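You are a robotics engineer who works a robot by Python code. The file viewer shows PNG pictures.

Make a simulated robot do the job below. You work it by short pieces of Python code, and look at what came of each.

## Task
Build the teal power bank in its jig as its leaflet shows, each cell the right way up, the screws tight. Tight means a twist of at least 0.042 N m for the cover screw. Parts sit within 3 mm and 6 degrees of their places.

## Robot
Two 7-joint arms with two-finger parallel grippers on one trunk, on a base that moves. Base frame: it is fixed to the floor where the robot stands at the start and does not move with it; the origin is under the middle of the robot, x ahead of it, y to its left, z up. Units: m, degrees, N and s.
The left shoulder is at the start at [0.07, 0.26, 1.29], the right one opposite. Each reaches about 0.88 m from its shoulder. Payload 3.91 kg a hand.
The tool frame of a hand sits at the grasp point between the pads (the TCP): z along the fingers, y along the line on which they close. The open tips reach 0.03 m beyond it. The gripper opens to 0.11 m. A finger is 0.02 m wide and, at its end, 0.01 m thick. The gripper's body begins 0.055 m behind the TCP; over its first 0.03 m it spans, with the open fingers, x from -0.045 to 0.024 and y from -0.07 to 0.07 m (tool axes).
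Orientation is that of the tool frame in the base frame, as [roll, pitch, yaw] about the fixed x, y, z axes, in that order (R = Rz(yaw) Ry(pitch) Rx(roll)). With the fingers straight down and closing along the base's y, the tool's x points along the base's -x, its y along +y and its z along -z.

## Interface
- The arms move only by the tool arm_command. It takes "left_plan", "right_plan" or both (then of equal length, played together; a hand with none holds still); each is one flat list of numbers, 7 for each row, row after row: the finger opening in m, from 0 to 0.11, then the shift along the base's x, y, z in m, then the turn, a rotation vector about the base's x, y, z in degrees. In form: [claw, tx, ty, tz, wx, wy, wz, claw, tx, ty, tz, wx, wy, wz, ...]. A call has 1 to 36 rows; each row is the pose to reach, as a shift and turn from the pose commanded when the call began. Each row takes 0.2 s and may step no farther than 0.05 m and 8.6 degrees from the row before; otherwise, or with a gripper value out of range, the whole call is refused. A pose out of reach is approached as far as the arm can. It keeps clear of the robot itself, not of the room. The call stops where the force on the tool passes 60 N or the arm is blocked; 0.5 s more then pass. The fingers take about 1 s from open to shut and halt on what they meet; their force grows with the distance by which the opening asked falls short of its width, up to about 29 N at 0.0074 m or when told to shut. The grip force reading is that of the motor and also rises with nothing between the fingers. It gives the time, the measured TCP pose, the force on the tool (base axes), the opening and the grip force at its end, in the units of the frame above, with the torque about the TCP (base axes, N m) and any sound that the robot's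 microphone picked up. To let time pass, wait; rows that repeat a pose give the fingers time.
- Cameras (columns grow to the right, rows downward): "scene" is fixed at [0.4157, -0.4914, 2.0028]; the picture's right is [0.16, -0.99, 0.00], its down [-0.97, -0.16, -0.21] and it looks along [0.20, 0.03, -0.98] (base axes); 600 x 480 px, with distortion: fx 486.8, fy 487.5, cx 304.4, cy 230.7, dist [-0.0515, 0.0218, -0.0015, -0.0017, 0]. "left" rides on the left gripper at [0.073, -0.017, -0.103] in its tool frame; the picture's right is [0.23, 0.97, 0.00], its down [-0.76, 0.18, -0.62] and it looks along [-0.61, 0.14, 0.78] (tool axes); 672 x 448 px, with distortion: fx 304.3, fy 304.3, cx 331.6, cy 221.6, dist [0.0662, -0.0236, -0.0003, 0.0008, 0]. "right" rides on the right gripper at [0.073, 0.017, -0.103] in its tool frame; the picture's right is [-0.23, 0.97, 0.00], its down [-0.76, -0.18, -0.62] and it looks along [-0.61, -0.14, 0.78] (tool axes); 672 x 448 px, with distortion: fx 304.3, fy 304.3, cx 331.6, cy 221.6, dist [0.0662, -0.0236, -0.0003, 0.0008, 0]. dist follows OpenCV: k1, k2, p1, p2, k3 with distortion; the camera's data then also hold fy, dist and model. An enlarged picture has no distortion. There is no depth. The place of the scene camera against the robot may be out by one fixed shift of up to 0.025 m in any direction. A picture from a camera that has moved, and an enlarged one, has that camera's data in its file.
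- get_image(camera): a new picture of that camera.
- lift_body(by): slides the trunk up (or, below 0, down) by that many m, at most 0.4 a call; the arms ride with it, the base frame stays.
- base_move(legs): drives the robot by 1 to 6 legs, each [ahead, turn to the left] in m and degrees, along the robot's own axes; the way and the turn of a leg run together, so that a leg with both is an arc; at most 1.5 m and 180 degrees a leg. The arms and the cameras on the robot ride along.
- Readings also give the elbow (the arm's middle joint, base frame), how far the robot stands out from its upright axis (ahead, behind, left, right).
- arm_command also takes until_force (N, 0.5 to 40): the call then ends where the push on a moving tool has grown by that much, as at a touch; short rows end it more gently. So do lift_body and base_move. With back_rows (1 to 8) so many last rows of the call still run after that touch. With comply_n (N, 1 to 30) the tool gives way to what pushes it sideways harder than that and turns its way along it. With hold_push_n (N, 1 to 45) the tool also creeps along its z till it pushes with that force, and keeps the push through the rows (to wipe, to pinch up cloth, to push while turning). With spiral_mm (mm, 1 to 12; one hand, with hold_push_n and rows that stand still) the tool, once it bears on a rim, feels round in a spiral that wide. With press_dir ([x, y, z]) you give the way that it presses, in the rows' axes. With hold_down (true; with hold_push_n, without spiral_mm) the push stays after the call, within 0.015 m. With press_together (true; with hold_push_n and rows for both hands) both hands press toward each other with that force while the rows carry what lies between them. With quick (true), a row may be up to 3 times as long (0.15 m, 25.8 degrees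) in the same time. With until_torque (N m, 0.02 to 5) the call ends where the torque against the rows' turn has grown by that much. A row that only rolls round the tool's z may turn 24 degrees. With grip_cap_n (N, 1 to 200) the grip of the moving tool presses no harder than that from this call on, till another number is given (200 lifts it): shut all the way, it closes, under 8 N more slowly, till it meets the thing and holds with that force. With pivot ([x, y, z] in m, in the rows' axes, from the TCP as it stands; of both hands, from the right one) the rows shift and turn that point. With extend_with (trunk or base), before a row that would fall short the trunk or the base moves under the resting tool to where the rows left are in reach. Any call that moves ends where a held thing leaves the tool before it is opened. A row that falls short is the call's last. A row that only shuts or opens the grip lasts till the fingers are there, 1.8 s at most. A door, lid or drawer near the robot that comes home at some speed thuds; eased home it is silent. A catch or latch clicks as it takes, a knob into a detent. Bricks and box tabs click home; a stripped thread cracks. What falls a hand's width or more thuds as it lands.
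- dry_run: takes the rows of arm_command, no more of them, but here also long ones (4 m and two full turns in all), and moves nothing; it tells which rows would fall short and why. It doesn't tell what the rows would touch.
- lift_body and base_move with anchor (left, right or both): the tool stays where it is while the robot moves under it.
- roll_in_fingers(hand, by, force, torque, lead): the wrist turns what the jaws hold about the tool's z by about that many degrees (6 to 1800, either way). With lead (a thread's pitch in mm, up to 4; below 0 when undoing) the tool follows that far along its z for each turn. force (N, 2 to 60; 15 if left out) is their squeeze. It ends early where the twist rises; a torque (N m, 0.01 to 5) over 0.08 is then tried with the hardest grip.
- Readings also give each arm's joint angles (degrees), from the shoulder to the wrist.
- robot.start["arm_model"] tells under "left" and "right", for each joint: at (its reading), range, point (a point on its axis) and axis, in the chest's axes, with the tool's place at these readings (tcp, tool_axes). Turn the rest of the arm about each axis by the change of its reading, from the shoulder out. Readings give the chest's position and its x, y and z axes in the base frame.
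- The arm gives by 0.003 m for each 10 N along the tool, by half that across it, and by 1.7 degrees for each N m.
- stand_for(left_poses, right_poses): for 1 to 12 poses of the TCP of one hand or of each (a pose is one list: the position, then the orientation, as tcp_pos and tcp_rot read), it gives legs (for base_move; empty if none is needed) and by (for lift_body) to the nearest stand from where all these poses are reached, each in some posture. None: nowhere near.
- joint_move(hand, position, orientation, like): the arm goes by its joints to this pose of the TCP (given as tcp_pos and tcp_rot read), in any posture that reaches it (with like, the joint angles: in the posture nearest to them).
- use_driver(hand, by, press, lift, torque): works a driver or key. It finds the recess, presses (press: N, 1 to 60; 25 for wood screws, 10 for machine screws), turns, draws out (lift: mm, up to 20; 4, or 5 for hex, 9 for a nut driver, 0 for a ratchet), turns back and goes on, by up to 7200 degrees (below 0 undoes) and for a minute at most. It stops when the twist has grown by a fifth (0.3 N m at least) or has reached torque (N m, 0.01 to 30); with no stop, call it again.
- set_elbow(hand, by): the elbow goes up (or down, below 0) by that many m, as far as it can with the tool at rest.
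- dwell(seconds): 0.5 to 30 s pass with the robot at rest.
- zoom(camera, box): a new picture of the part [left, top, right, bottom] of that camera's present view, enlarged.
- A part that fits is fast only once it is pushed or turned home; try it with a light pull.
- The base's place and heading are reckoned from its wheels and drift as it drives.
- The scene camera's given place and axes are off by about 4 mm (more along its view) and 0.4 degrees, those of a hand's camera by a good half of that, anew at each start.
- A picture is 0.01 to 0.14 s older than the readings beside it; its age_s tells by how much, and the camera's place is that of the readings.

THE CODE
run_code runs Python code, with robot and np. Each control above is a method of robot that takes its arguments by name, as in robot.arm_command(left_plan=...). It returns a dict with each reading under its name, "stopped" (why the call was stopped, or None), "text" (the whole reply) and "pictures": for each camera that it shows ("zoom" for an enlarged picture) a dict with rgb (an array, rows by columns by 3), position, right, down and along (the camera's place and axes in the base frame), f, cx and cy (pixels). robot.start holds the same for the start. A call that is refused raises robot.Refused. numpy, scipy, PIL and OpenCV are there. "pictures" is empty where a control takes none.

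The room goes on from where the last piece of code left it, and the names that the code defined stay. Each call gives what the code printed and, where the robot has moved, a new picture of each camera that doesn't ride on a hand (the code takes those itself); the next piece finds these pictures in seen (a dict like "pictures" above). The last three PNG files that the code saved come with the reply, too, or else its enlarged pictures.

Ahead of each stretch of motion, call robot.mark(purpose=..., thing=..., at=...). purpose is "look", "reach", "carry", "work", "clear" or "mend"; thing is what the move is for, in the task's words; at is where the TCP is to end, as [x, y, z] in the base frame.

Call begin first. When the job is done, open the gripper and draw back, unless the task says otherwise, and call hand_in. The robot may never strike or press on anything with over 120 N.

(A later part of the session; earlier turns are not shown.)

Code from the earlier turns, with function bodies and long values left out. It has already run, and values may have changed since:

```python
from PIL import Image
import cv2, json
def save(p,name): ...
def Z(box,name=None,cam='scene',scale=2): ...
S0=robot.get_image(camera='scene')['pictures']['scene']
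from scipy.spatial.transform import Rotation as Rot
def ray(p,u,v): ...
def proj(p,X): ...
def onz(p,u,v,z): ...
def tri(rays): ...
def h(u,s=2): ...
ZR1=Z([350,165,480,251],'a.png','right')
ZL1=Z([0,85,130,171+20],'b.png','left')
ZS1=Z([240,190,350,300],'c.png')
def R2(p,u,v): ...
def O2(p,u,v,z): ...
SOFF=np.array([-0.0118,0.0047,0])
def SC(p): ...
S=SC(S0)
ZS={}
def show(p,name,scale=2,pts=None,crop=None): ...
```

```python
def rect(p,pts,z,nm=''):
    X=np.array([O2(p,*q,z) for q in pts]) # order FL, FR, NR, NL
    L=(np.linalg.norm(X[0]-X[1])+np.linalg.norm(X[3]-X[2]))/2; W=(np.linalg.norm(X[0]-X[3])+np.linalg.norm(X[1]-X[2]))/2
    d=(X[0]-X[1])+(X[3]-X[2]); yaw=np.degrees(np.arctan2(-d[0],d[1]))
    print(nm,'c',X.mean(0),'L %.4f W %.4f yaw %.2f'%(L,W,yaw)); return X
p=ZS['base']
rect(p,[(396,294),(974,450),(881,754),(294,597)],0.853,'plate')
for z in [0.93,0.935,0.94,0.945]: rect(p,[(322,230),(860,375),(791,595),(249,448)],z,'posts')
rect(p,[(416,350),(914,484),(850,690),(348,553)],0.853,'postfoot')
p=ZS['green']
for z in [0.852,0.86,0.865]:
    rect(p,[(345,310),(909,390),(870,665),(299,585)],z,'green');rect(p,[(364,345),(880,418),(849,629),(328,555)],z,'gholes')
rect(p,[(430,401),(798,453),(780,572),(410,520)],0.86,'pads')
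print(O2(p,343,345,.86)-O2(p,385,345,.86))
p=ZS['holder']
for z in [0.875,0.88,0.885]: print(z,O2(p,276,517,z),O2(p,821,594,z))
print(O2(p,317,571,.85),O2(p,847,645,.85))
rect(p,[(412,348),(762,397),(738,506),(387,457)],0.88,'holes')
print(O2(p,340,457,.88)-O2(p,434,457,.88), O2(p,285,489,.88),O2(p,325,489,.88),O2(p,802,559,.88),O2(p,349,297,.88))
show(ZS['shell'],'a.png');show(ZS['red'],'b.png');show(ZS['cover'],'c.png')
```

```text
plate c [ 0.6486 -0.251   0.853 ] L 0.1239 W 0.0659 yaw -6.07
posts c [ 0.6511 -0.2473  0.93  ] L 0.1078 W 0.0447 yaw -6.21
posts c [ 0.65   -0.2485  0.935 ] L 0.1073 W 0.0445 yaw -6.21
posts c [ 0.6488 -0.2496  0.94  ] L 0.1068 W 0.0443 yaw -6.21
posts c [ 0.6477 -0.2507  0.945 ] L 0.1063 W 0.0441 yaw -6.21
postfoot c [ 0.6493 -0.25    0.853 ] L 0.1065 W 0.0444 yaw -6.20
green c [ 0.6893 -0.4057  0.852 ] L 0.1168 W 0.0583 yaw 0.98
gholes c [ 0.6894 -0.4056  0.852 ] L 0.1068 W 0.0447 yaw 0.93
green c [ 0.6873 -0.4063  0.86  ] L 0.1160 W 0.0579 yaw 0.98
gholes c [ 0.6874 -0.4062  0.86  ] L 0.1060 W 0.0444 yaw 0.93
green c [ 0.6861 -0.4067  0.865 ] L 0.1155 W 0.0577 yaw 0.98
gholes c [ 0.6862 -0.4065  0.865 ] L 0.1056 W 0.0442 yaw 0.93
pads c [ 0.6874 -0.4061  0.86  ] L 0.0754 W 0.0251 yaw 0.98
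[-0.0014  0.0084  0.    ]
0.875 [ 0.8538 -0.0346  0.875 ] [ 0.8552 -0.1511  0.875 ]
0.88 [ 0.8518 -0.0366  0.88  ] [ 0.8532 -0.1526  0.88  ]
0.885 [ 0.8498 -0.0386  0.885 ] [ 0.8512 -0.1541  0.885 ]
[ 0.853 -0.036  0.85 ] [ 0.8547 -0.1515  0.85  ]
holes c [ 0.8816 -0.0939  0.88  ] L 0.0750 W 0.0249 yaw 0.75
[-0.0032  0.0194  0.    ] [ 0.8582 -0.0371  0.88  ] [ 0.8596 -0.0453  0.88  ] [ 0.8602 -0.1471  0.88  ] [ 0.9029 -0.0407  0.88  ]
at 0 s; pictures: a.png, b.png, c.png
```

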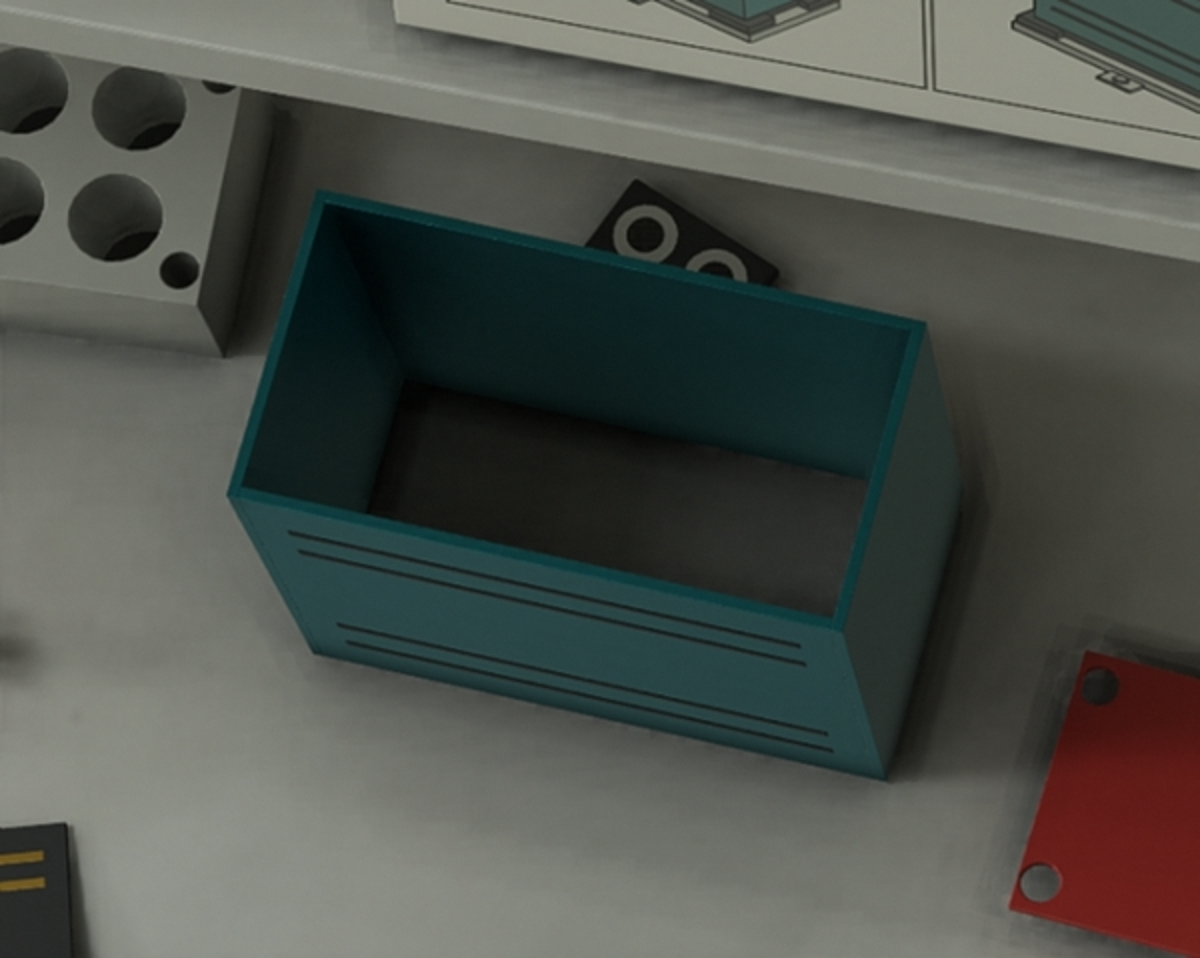

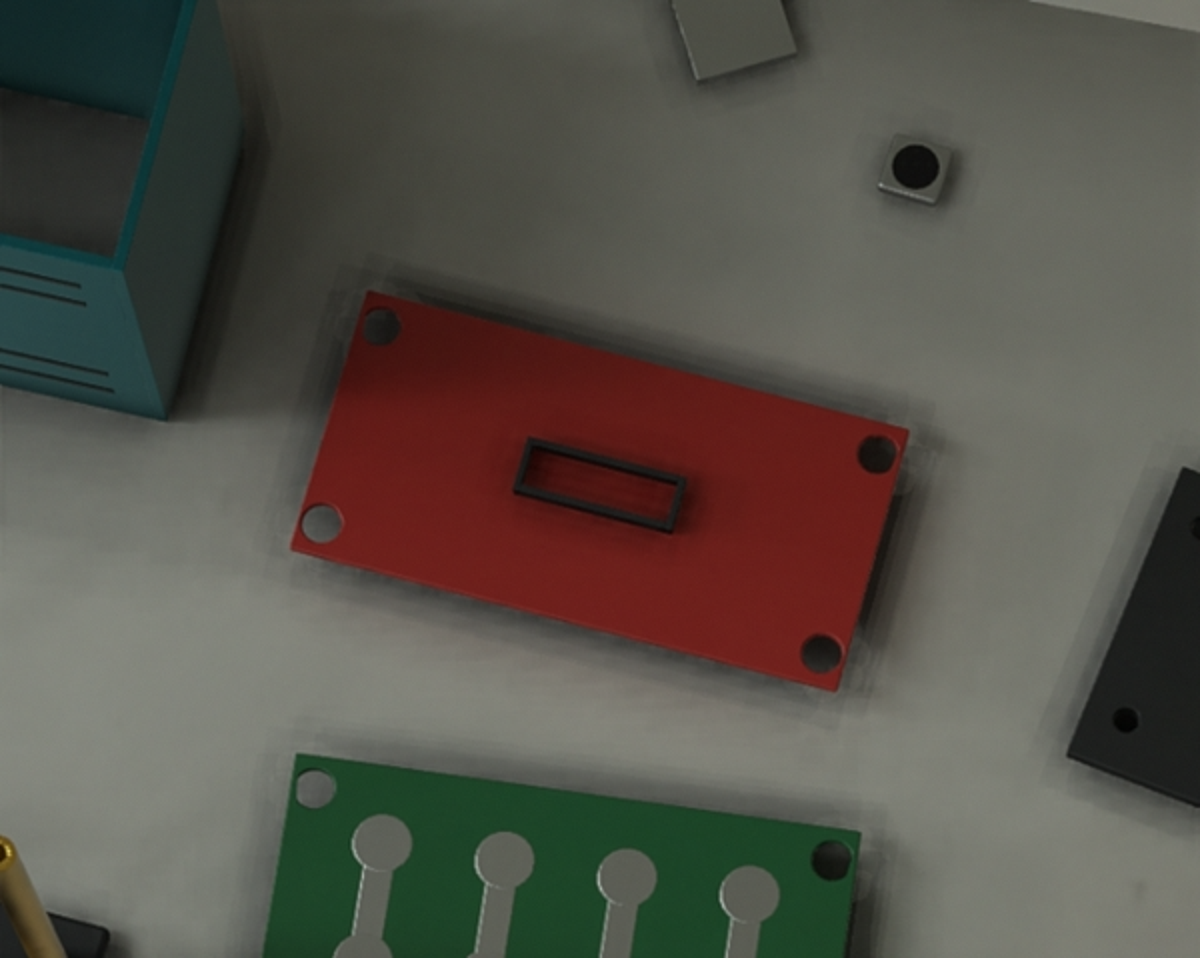

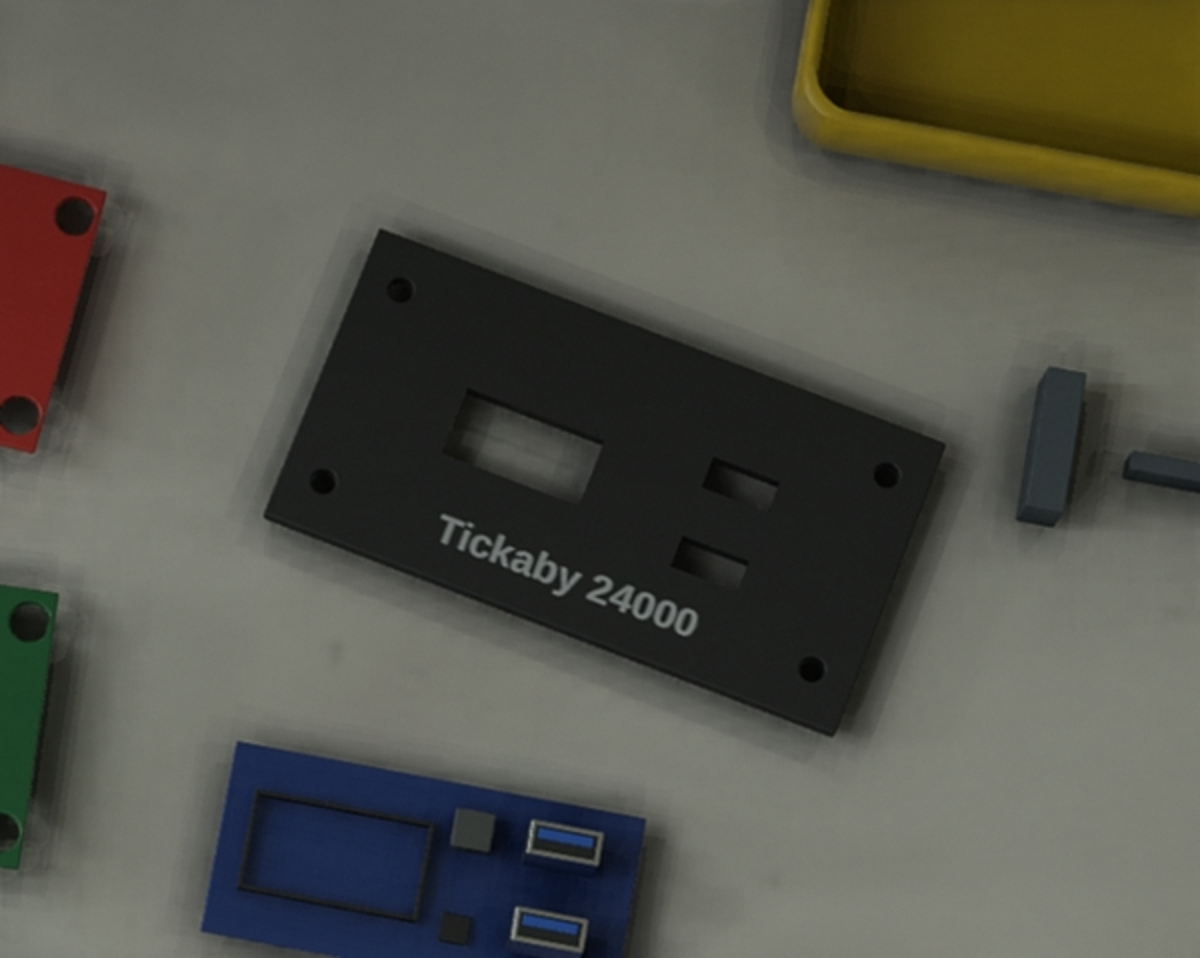

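```python
p=ZS['shell']
for z in [0.93,0.935,0.94]: rect(p,[(318,190),(927,322),(846,631),(227,496)],z,'shell')
rect(p,[(327,204),(910,331),(833,617),(243,486)],0.937,'shell in')
print(O2(p,227,496,.937),O2(p,846,631,.937),O2(p,314,653,.85),O2(p,886,780,.85))
p=ZS['red']
rect(p,[(367,291),(910,430),(837,691),(291,548)],0.86,'red');rect(p,[(381,326),(877,454),(821,653),(322,523)],0.86,'rholes')
rect(p,[(527,437),(686,478),(672,533),(513,491)],0.864,'sock')
p=ZS['cover']
rect(p,[(380,229),(945,444),(835,734),(264,515)],0.862,'cover');rect(p,[(400,290),(886,475),(811,669),(323,481)],0.862,'choles')
rect(p,[(467,388),(604,440),(581,502),(443,449)],0.862,'window')
rect(p,[(713,458),(779,483),(769,510),(702,484)],0.862,'usb1');rect(p,[(682,537),(748,562),(738,589),(671,563)],0.862,'usb2')
show(ZS['blue'],'a.png');show(ZS['disp'],'b.png');show(ZS['scr'],'c.png')
```

```text
shell c [ 0.8238 -0.246   0.93  ] L 0.1251 W 0.0663 yaw -3.71
shell c [ 0.8219 -0.2472  0.935 ] L 0.1245 W 0.0660 yaw -3.71
shell c [ 0.8199 -0.2483  0.94  ] L 0.1239 W 0.0657 yaw -3.71
shell in c [ 0.8211 -0.2474  0.937 ] L 0.1188 W 0.0609 yaw -3.86
[ 0.7922 -0.1833  0.937 ] [ 0.7842 -0.3076  0.937 ] [ 0.7925 -0.1836  0.85  ] [ 0.7843 -0.3072  0.85  ]
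red c [ 0.7808 -0.3996  0.86  ] L 0.1162 W 0.0578 yaw -5.93
rholes c [ 0.7809 -0.3993  0.86  ] L 0.1062 W 0.0443 yaw -5.95
sock c [ 0.7804 -0.3994  0.864 ] L 0.0338 W 0.0120 yaw -6.04
cover c [ 0.7585 -0.5703  0.862 ] L 0.1237 W 0.0658 yaw -12.61
choles c [ 0.7587 -0.5701  0.862 ] L 0.1061 W 0.0440 yaw -12.65
window c [ 0.7631 -0.5529  0.862 ] L 0.0300 W 0.0140 yaw -12.60
usb1 c [ 0.762  -0.5977  0.862 ] L 0.0145 W 0.0061 yaw -12.72
usb2 c [ 0.7444 -0.5937  0.862 ] L 0.0144 W 0.0060 yaw -12.65
at 0 s; pictures: a.png, b.png, c.png
```

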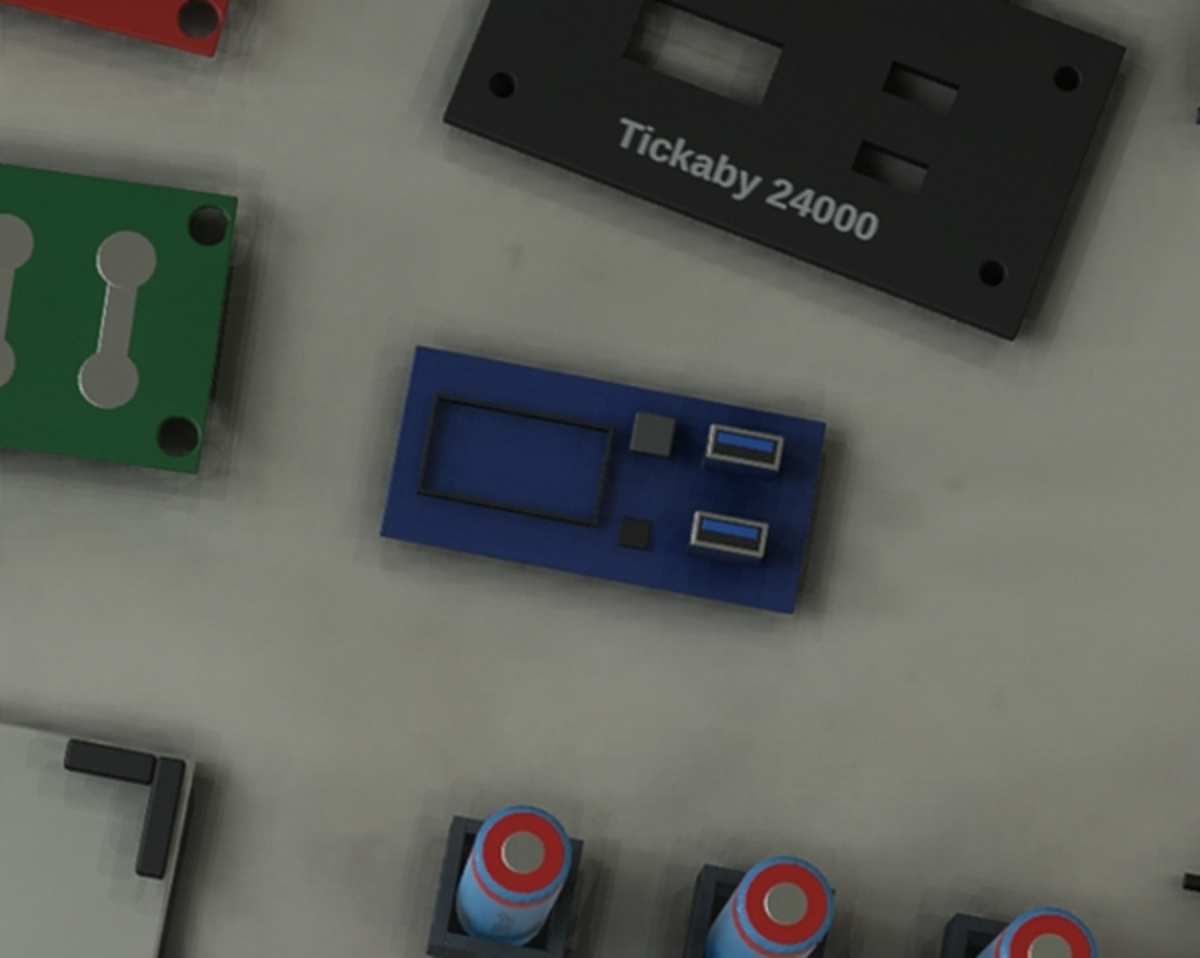

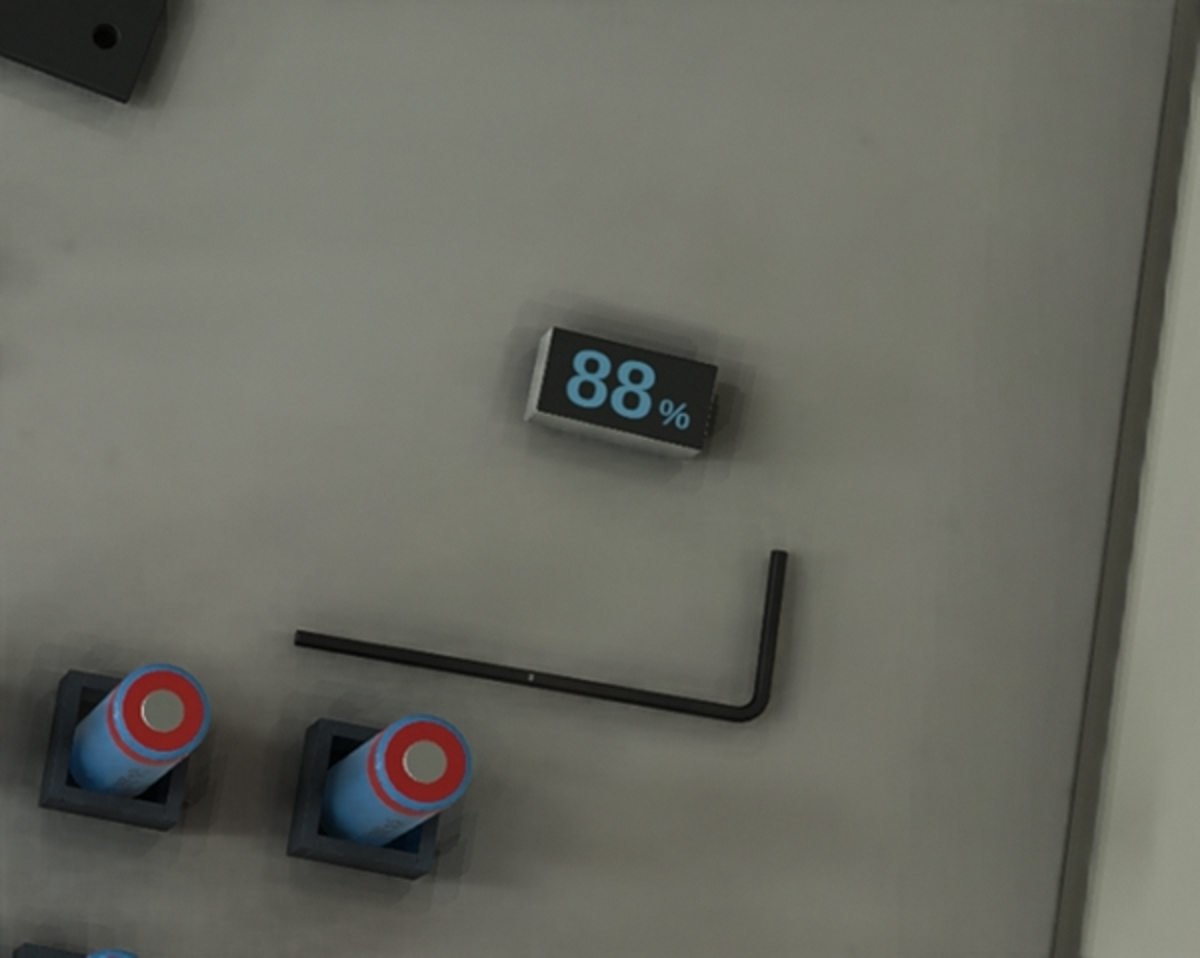

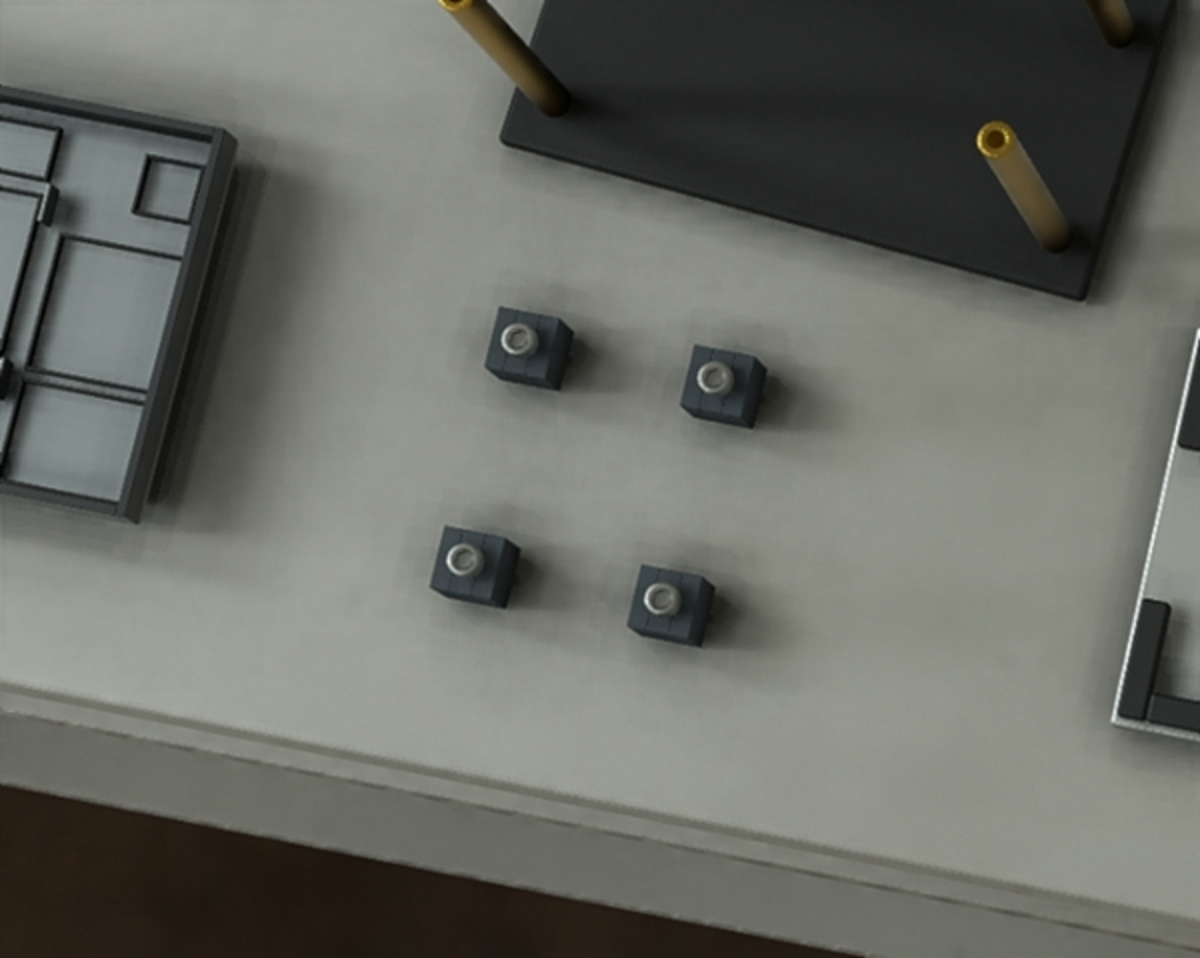

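```python
p=ZS['blue']
rect(p,[(417,346),(826,423),(793,613),(381,535)],0.857,'blue')
rect(p,[(436,392),(616,426),(599,528),(416,493)],0.859,'frame')
p=ZS['disp']
rect(p,[(554,327),(718,365),(702,449),(537,409)],0.865,'disp'); print(O2(p,537,409,.865),[O2(p,524,420,z) for z in (.85,.855)])
p=ZS['scr']
for q in [(519,340),(714,378),(464,560),(662,599)]: print('screw',O2(p,*q,0.868))
print(O2(p,501,340,.868)-O2(p,537,340,.868))
print('blocktop',O2(p,543,378,.864),O2(p,559,390,.85))
show(ZS['jig'],'a.png');show(ZS['cells'],'b.png')
AM=robot.start['arm_model']
def fk(hand,q,full=False):
    m=AM[hand]; R=np.eye(3);t=np.zeros(3); pts=[];axs=[]
    for i in range(7):
        a=np.array(m['axis'][i]);a=a/np.linalg.norm(a);pp=np.array(m['point'][i])
        pts.append(R@pp+t);axs.append(R@a)
        Ri=Rot.from_rotvec(a*np.radians(q[i]-m['at'][i])).as_matrix()
        t=t+R@(pp-Ri@pp);R=R@Ri
    P=R@np.array(m['tcp'])+t; Rt=R@np.array(m['tool_axes']).T
    return (P,Rt,np.array(pts),np.array(axs)) if full else (P,Rt)
for hd in ['left','right']:
    P,Rt,pts,axs=fk(hd,[0]*7,True);print(hd,P,Rt,pts,axs,sep='\n')
```

```text
blue c [ 0.6721 -0.5458  0.857 ] L 0.0840 W 0.0399 yaw -1.74
frame c [ 0.6727 -0.5278  0.859 ] L 0.0371 W 0.0213 yaw -1.82
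disp c [ 0.6694 -0.7298  0.865 ] L 0.0336 W 0.0175 yaw -4.50
[ 0.6621 -0.7123  0.865 ] [array([ 0.6628, -0.7129,  0.85  ]), array([ 0.6617, -0.7119,  0.855 ])]
screw [ 0.5803 -0.2017  0.868 ]
screw [ 0.579  -0.2415  0.868 ]
screw [ 0.5352 -0.2     0.868 ]
screw [ 0.5339 -0.2402  0.868 ]
[-0.0012  0.0071  0.    ]
blocktop [ 0.5741 -0.207   0.864 ] [ 0.5743 -0.2072  0.85  ]
left
[ 0.0699  0.2602 -0.8781]
[[-1.      0.0002  0.0003]
 [ 0.0002  1.     -0.0004]
 [-0.0003 -0.0004 -1.    ]]
[[ 0.0698  0.1881  0.    ]
 [ 0.0698  0.2605 -0.    ]
 [ 0.0698  0.2604 -0.1136]
 [ 0.1008  0.2603 -0.3784]
 [ 0.0699  0.2603 -0.6105]
 [ 0.0699  0.2603 -0.6881]
 [ 0.0699  0.2602 -0.7431]]
[[ 0.     -1.      0.0003]
 [ 1.     -0.0001  0.0002]
 [-0.0002  0.0003  1.    ]
 [-0.0001 -1.      0.0004]
 [ 1.     -0.0002  0.0002]
 [-0.0001 -1.      0.0004]
 [-0.0003  0.0004  1.    ]]
right
[ 0.0699 -0.2599 -0.878 ]
[[-1.      0.0002  0.0001]
 [ 0.0002  1.     -0.0001]
 [-0.0001 -0.0001 -1.    ]]
[[ 0.0698 -0.1875  0.0001]
 [ 0.0698 -0.2598  0.0001]
 [ 0.0698 -0.2598 -0.1135]
 [ 0.1008 -0.2599 -0.3784]
 [ 0.0699 -0.2599 -0.6105]
 [ 0.0699 -0.26   -0.688 ]
 [ 0.0699 -0.2599 -0.743 ]]
[[ 0.     -1.      0.0003]
 [-1.      0.     -0.0001]
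 [ 0.0001 -0.0002 -1.    ]
 [-0.0001 -1.      0.0002]
 [-1.      0.0001 -0.0001]
 [-0.0001 -1.      0.0002]
 [ 0.0001 -0.0001 -1.    ]]
at 0 s; pictures: a.png, b.png
```

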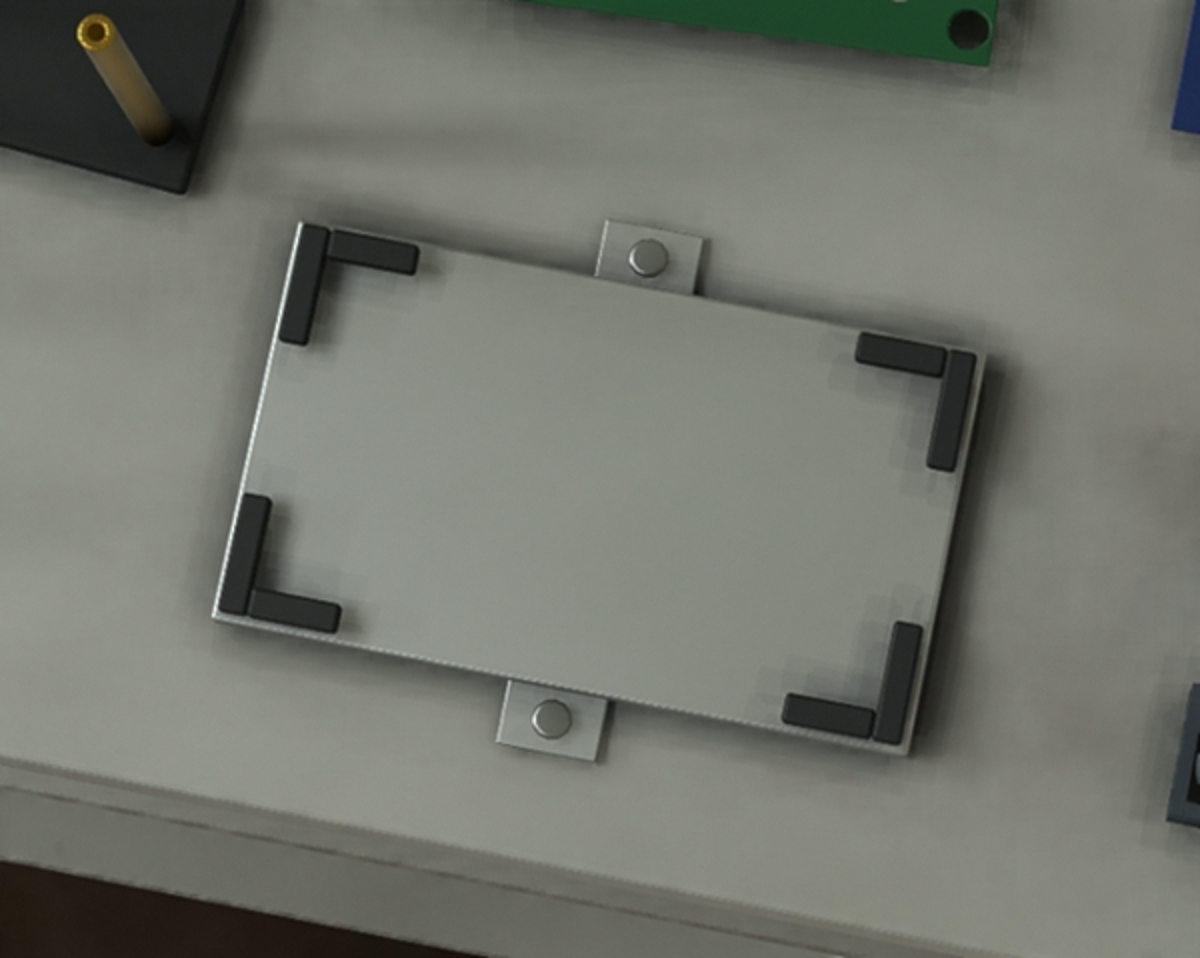

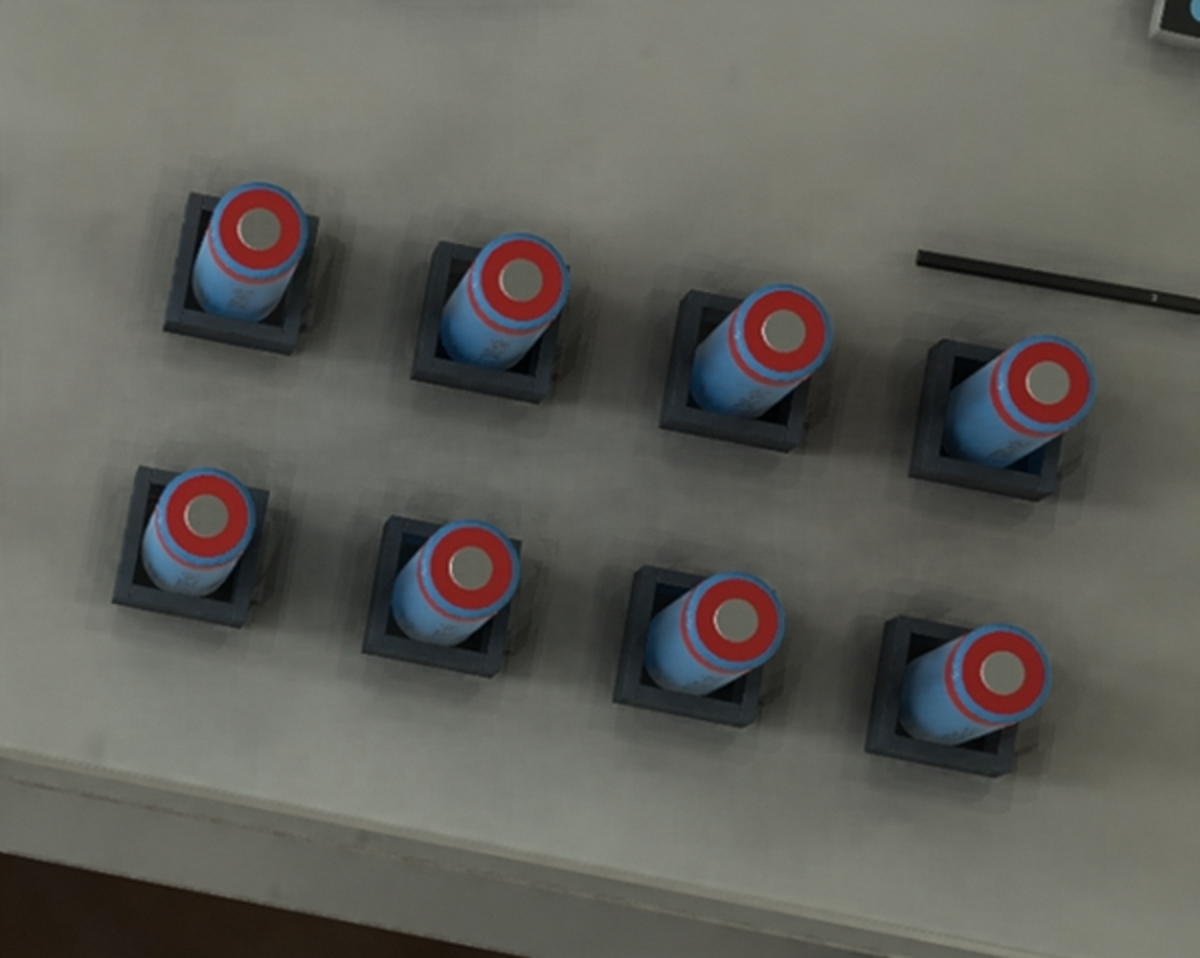

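```python
p=SC(Z([440,80,560,176]))
b1=O2(p,337,790,.85);b2=O2(p,314,955,.85);print('bench right edge',b1,b2)
for z in [1.10,1.12,1.14,1.16]: print(z,O2(p,810,176,z),O2(p,738,830,z),O2(p,712,852,z-0.02))
p=ZS['holder']
for z in [1.10,1.12,1.14]: print('front low edge',O2(p,0,220,z),O2(p,1199,435,z))
p=ZS['jig']
rect(p,[(300,222),(987,352),(909,754),(212,617)],0.856,'jig plate')
rect(p,[(326,260),(944,378),(877,709),(252,589)],0.860,'jig inner')
p=ZS['cells']
CELLS=[O2(p,*q,0.9155) for q in [(259,229),(521,280),(783,331),(1047,383),(206,516),(469,568),(735,621),(1001,674)]]
print(np.array(CELLS)); print(O2(p,211,229,.9155)-O2(p,308,229,.9155))
# lower shelves by hand cameras
print('mat corner',tri([R2(P0right,923,171),R2(P0left,476,157)]))
print('bar end',tri([R2(P0right,980,241),R2(P0left,527,254)]))
for z in [0.1,0.15,0.2,0.25,0.5,0.55,0.6]: print(z,O2(P0right,700,128,z),O2(P0right,700,206,z),O2(S,500,603,z))
print('floor wall',O2(S,776,655,0),O2(S,730,950,0))
print('base',O2(S,313,688,.25),O2(S,150,850,.25),O2(S,467,850,.25))
```

```text
bench right edge [ 0.8928 -0.8403  0.85  ] [ 0.8473 -0.8384  0.85  ]
1.1 [ 0.9372 -0.8488  1.1   ] [ 0.7912 -0.8443  1.1   ] [ 0.7942 -0.8472  1.08  ]
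1.12 [ 0.9253 -0.8408  1.12  ] [ 0.7827 -0.8363  1.12  ] [ 0.7857 -0.8394  1.1   ]
1.14 [ 0.9135 -0.8327  1.14  ] [ 0.7741 -0.8284  1.14  ] [ 0.7773 -0.8316  1.12  ]
1.16 [ 0.9017 -0.8247  1.16  ] [ 0.7655 -0.8205  1.16  ] [ 0.7688 -0.8238  1.14  ]
front low edge [ 0.8094 -0.0664  1.1   ] [ 0.8035 -0.2751  1.1   ]
front low edge [ 0.8004 -0.0757  1.12  ] [ 0.7947 -0.2798  1.12  ]
front low edge [ 0.7914 -0.085   1.14  ] [ 0.7858 -0.2845  1.14  ]
jig plate c [ 0.5638 -0.4021  0.856 ] L 0.1404 W 0.0815 yaw -1.75
jig inner c [ 0.5635 -0.4019  0.86  ] L 0.1256 W 0.0673 yaw -1.68
[[ 0.5845 -0.538   0.9155]
 [ 0.5828 -0.5884  0.9155]
 [ 0.5811 -0.6385  0.9155]
 [ 0.5793 -0.6889  0.9155]
 [ 0.529  -0.5361  0.9155]
 [ 0.5273 -0.5862  0.9155]
 [ 0.5255 -0.6366  0.9155]
 [ 0.5237 -0.6869  0.9155]]
[-0.003   0.0181  0.    ]
mat corner (array([ 0.5293, -0.2258,  0.5035]), [0.0032913523927754636, 0.0032913523927752854])
bar end (array([ 0.6233, -0.1608,  0.5078]), [0.004418436021169556, 0.004418436021169608])
0.1 [ 0.5128 -0.4502  0.1   ] [ 0.6333 -0.4732  0.1   ] [ 0.4891 -0.2579  0.1   ]
0.15 [ 0.5023 -0.4505  0.15  ] [ 0.6174 -0.4724  0.15  ] [ 0.4869 -0.2639  0.15  ]
0.2 [ 0.4917 -0.4508  0.2   ] [ 0.6014 -0.4717  0.2   ] [ 0.4846 -0.2699  0.2   ]
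0.25 [ 0.4811 -0.4511  0.25  ] [ 0.5854 -0.471   0.25  ] [ 0.4824 -0.2759  0.25  ]
0.5 [ 0.4283 -0.4526  0.5   ] [ 0.5055 -0.4673  0.5   ] [ 0.4712 -0.306   0.5   ]
0.55 [ 0.4177 -0.4529  0.55  ] [ 0.4895 -0.4666  0.55  ] [ 0.469 -0.312  0.55 ]
0.6 [ 0.4071 -0.4532  0.6   ] [ 0.4736 -0.4659  0.6   ] [ 0.4667 -0.318   0.6   ]
floor wall [ 0.4798 -0.8168  0.    ] [-0.0906 -0.8036  0.    ]
base [0.2816 0.023  0.25  ] [-0.0336  0.243   0.25  ] [ 0.0592 -0.2964  0.25  ]
at 0 s; pictures: 036_zoom.png
```

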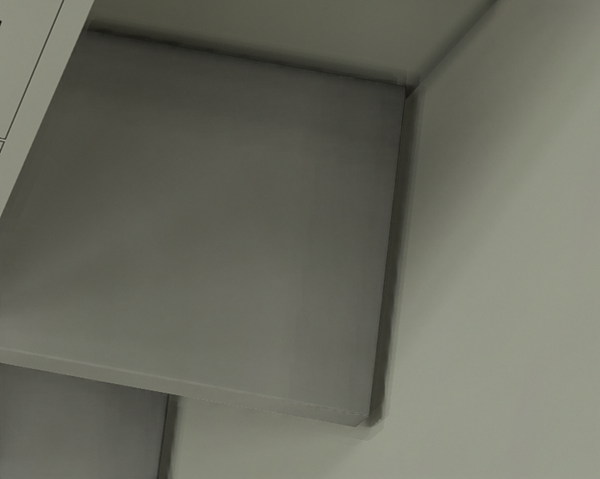

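```python
pa=SC(Z([0,255,140,367],'a.png'));pb=SC(Z([200,325,380,469],'b.png'))
for hd in ['left','right']:
    P,Rt,pts,axs=fk(hd,robot.start[hd+'_joint angles'],True)
    print(hd,pts[3:]+[0,0,1.2896]); print(proj(pa if hd=='left' else pb,np.vstack([pts[3:],P])+[0,-0.001,1.2896])*2)
print(pa['f'],pb['f'])
Z([0,100,672,448],'c.png','right')
```

```text
left [[ 0.3946  0.19    1.4731]
 [ 0.3556 -0.0299  1.4028]
 [ 0.3839 -0.0443  1.332 ]
 [ 0.3839 -0.0442  1.277 ]]
[[-2438.8384  -110.2293]
 [ -549.5091   472.5459]
 [  -87.7857   334.2656]
 [  110.3067   357.6607]
 [  490.5276   402.5656]]
right [[ 0.1587 -0.5795  1.4744]
 [ 0.3347 -0.4597  1.3768]
 [ 0.3512 -0.4731  1.3023]
 [ 0.3512 -0.4732  1.2473]]
[[1055.9313 1843.472 ]
 [ 498.9038  398.3415]
 [ 595.3747  291.7037]
 [ 602.9897  273.9275]
 [ 616.7555  239.567 ]]
2018.8 1582.3
at 0 s; pictures: a.png, b.png, c.png
```

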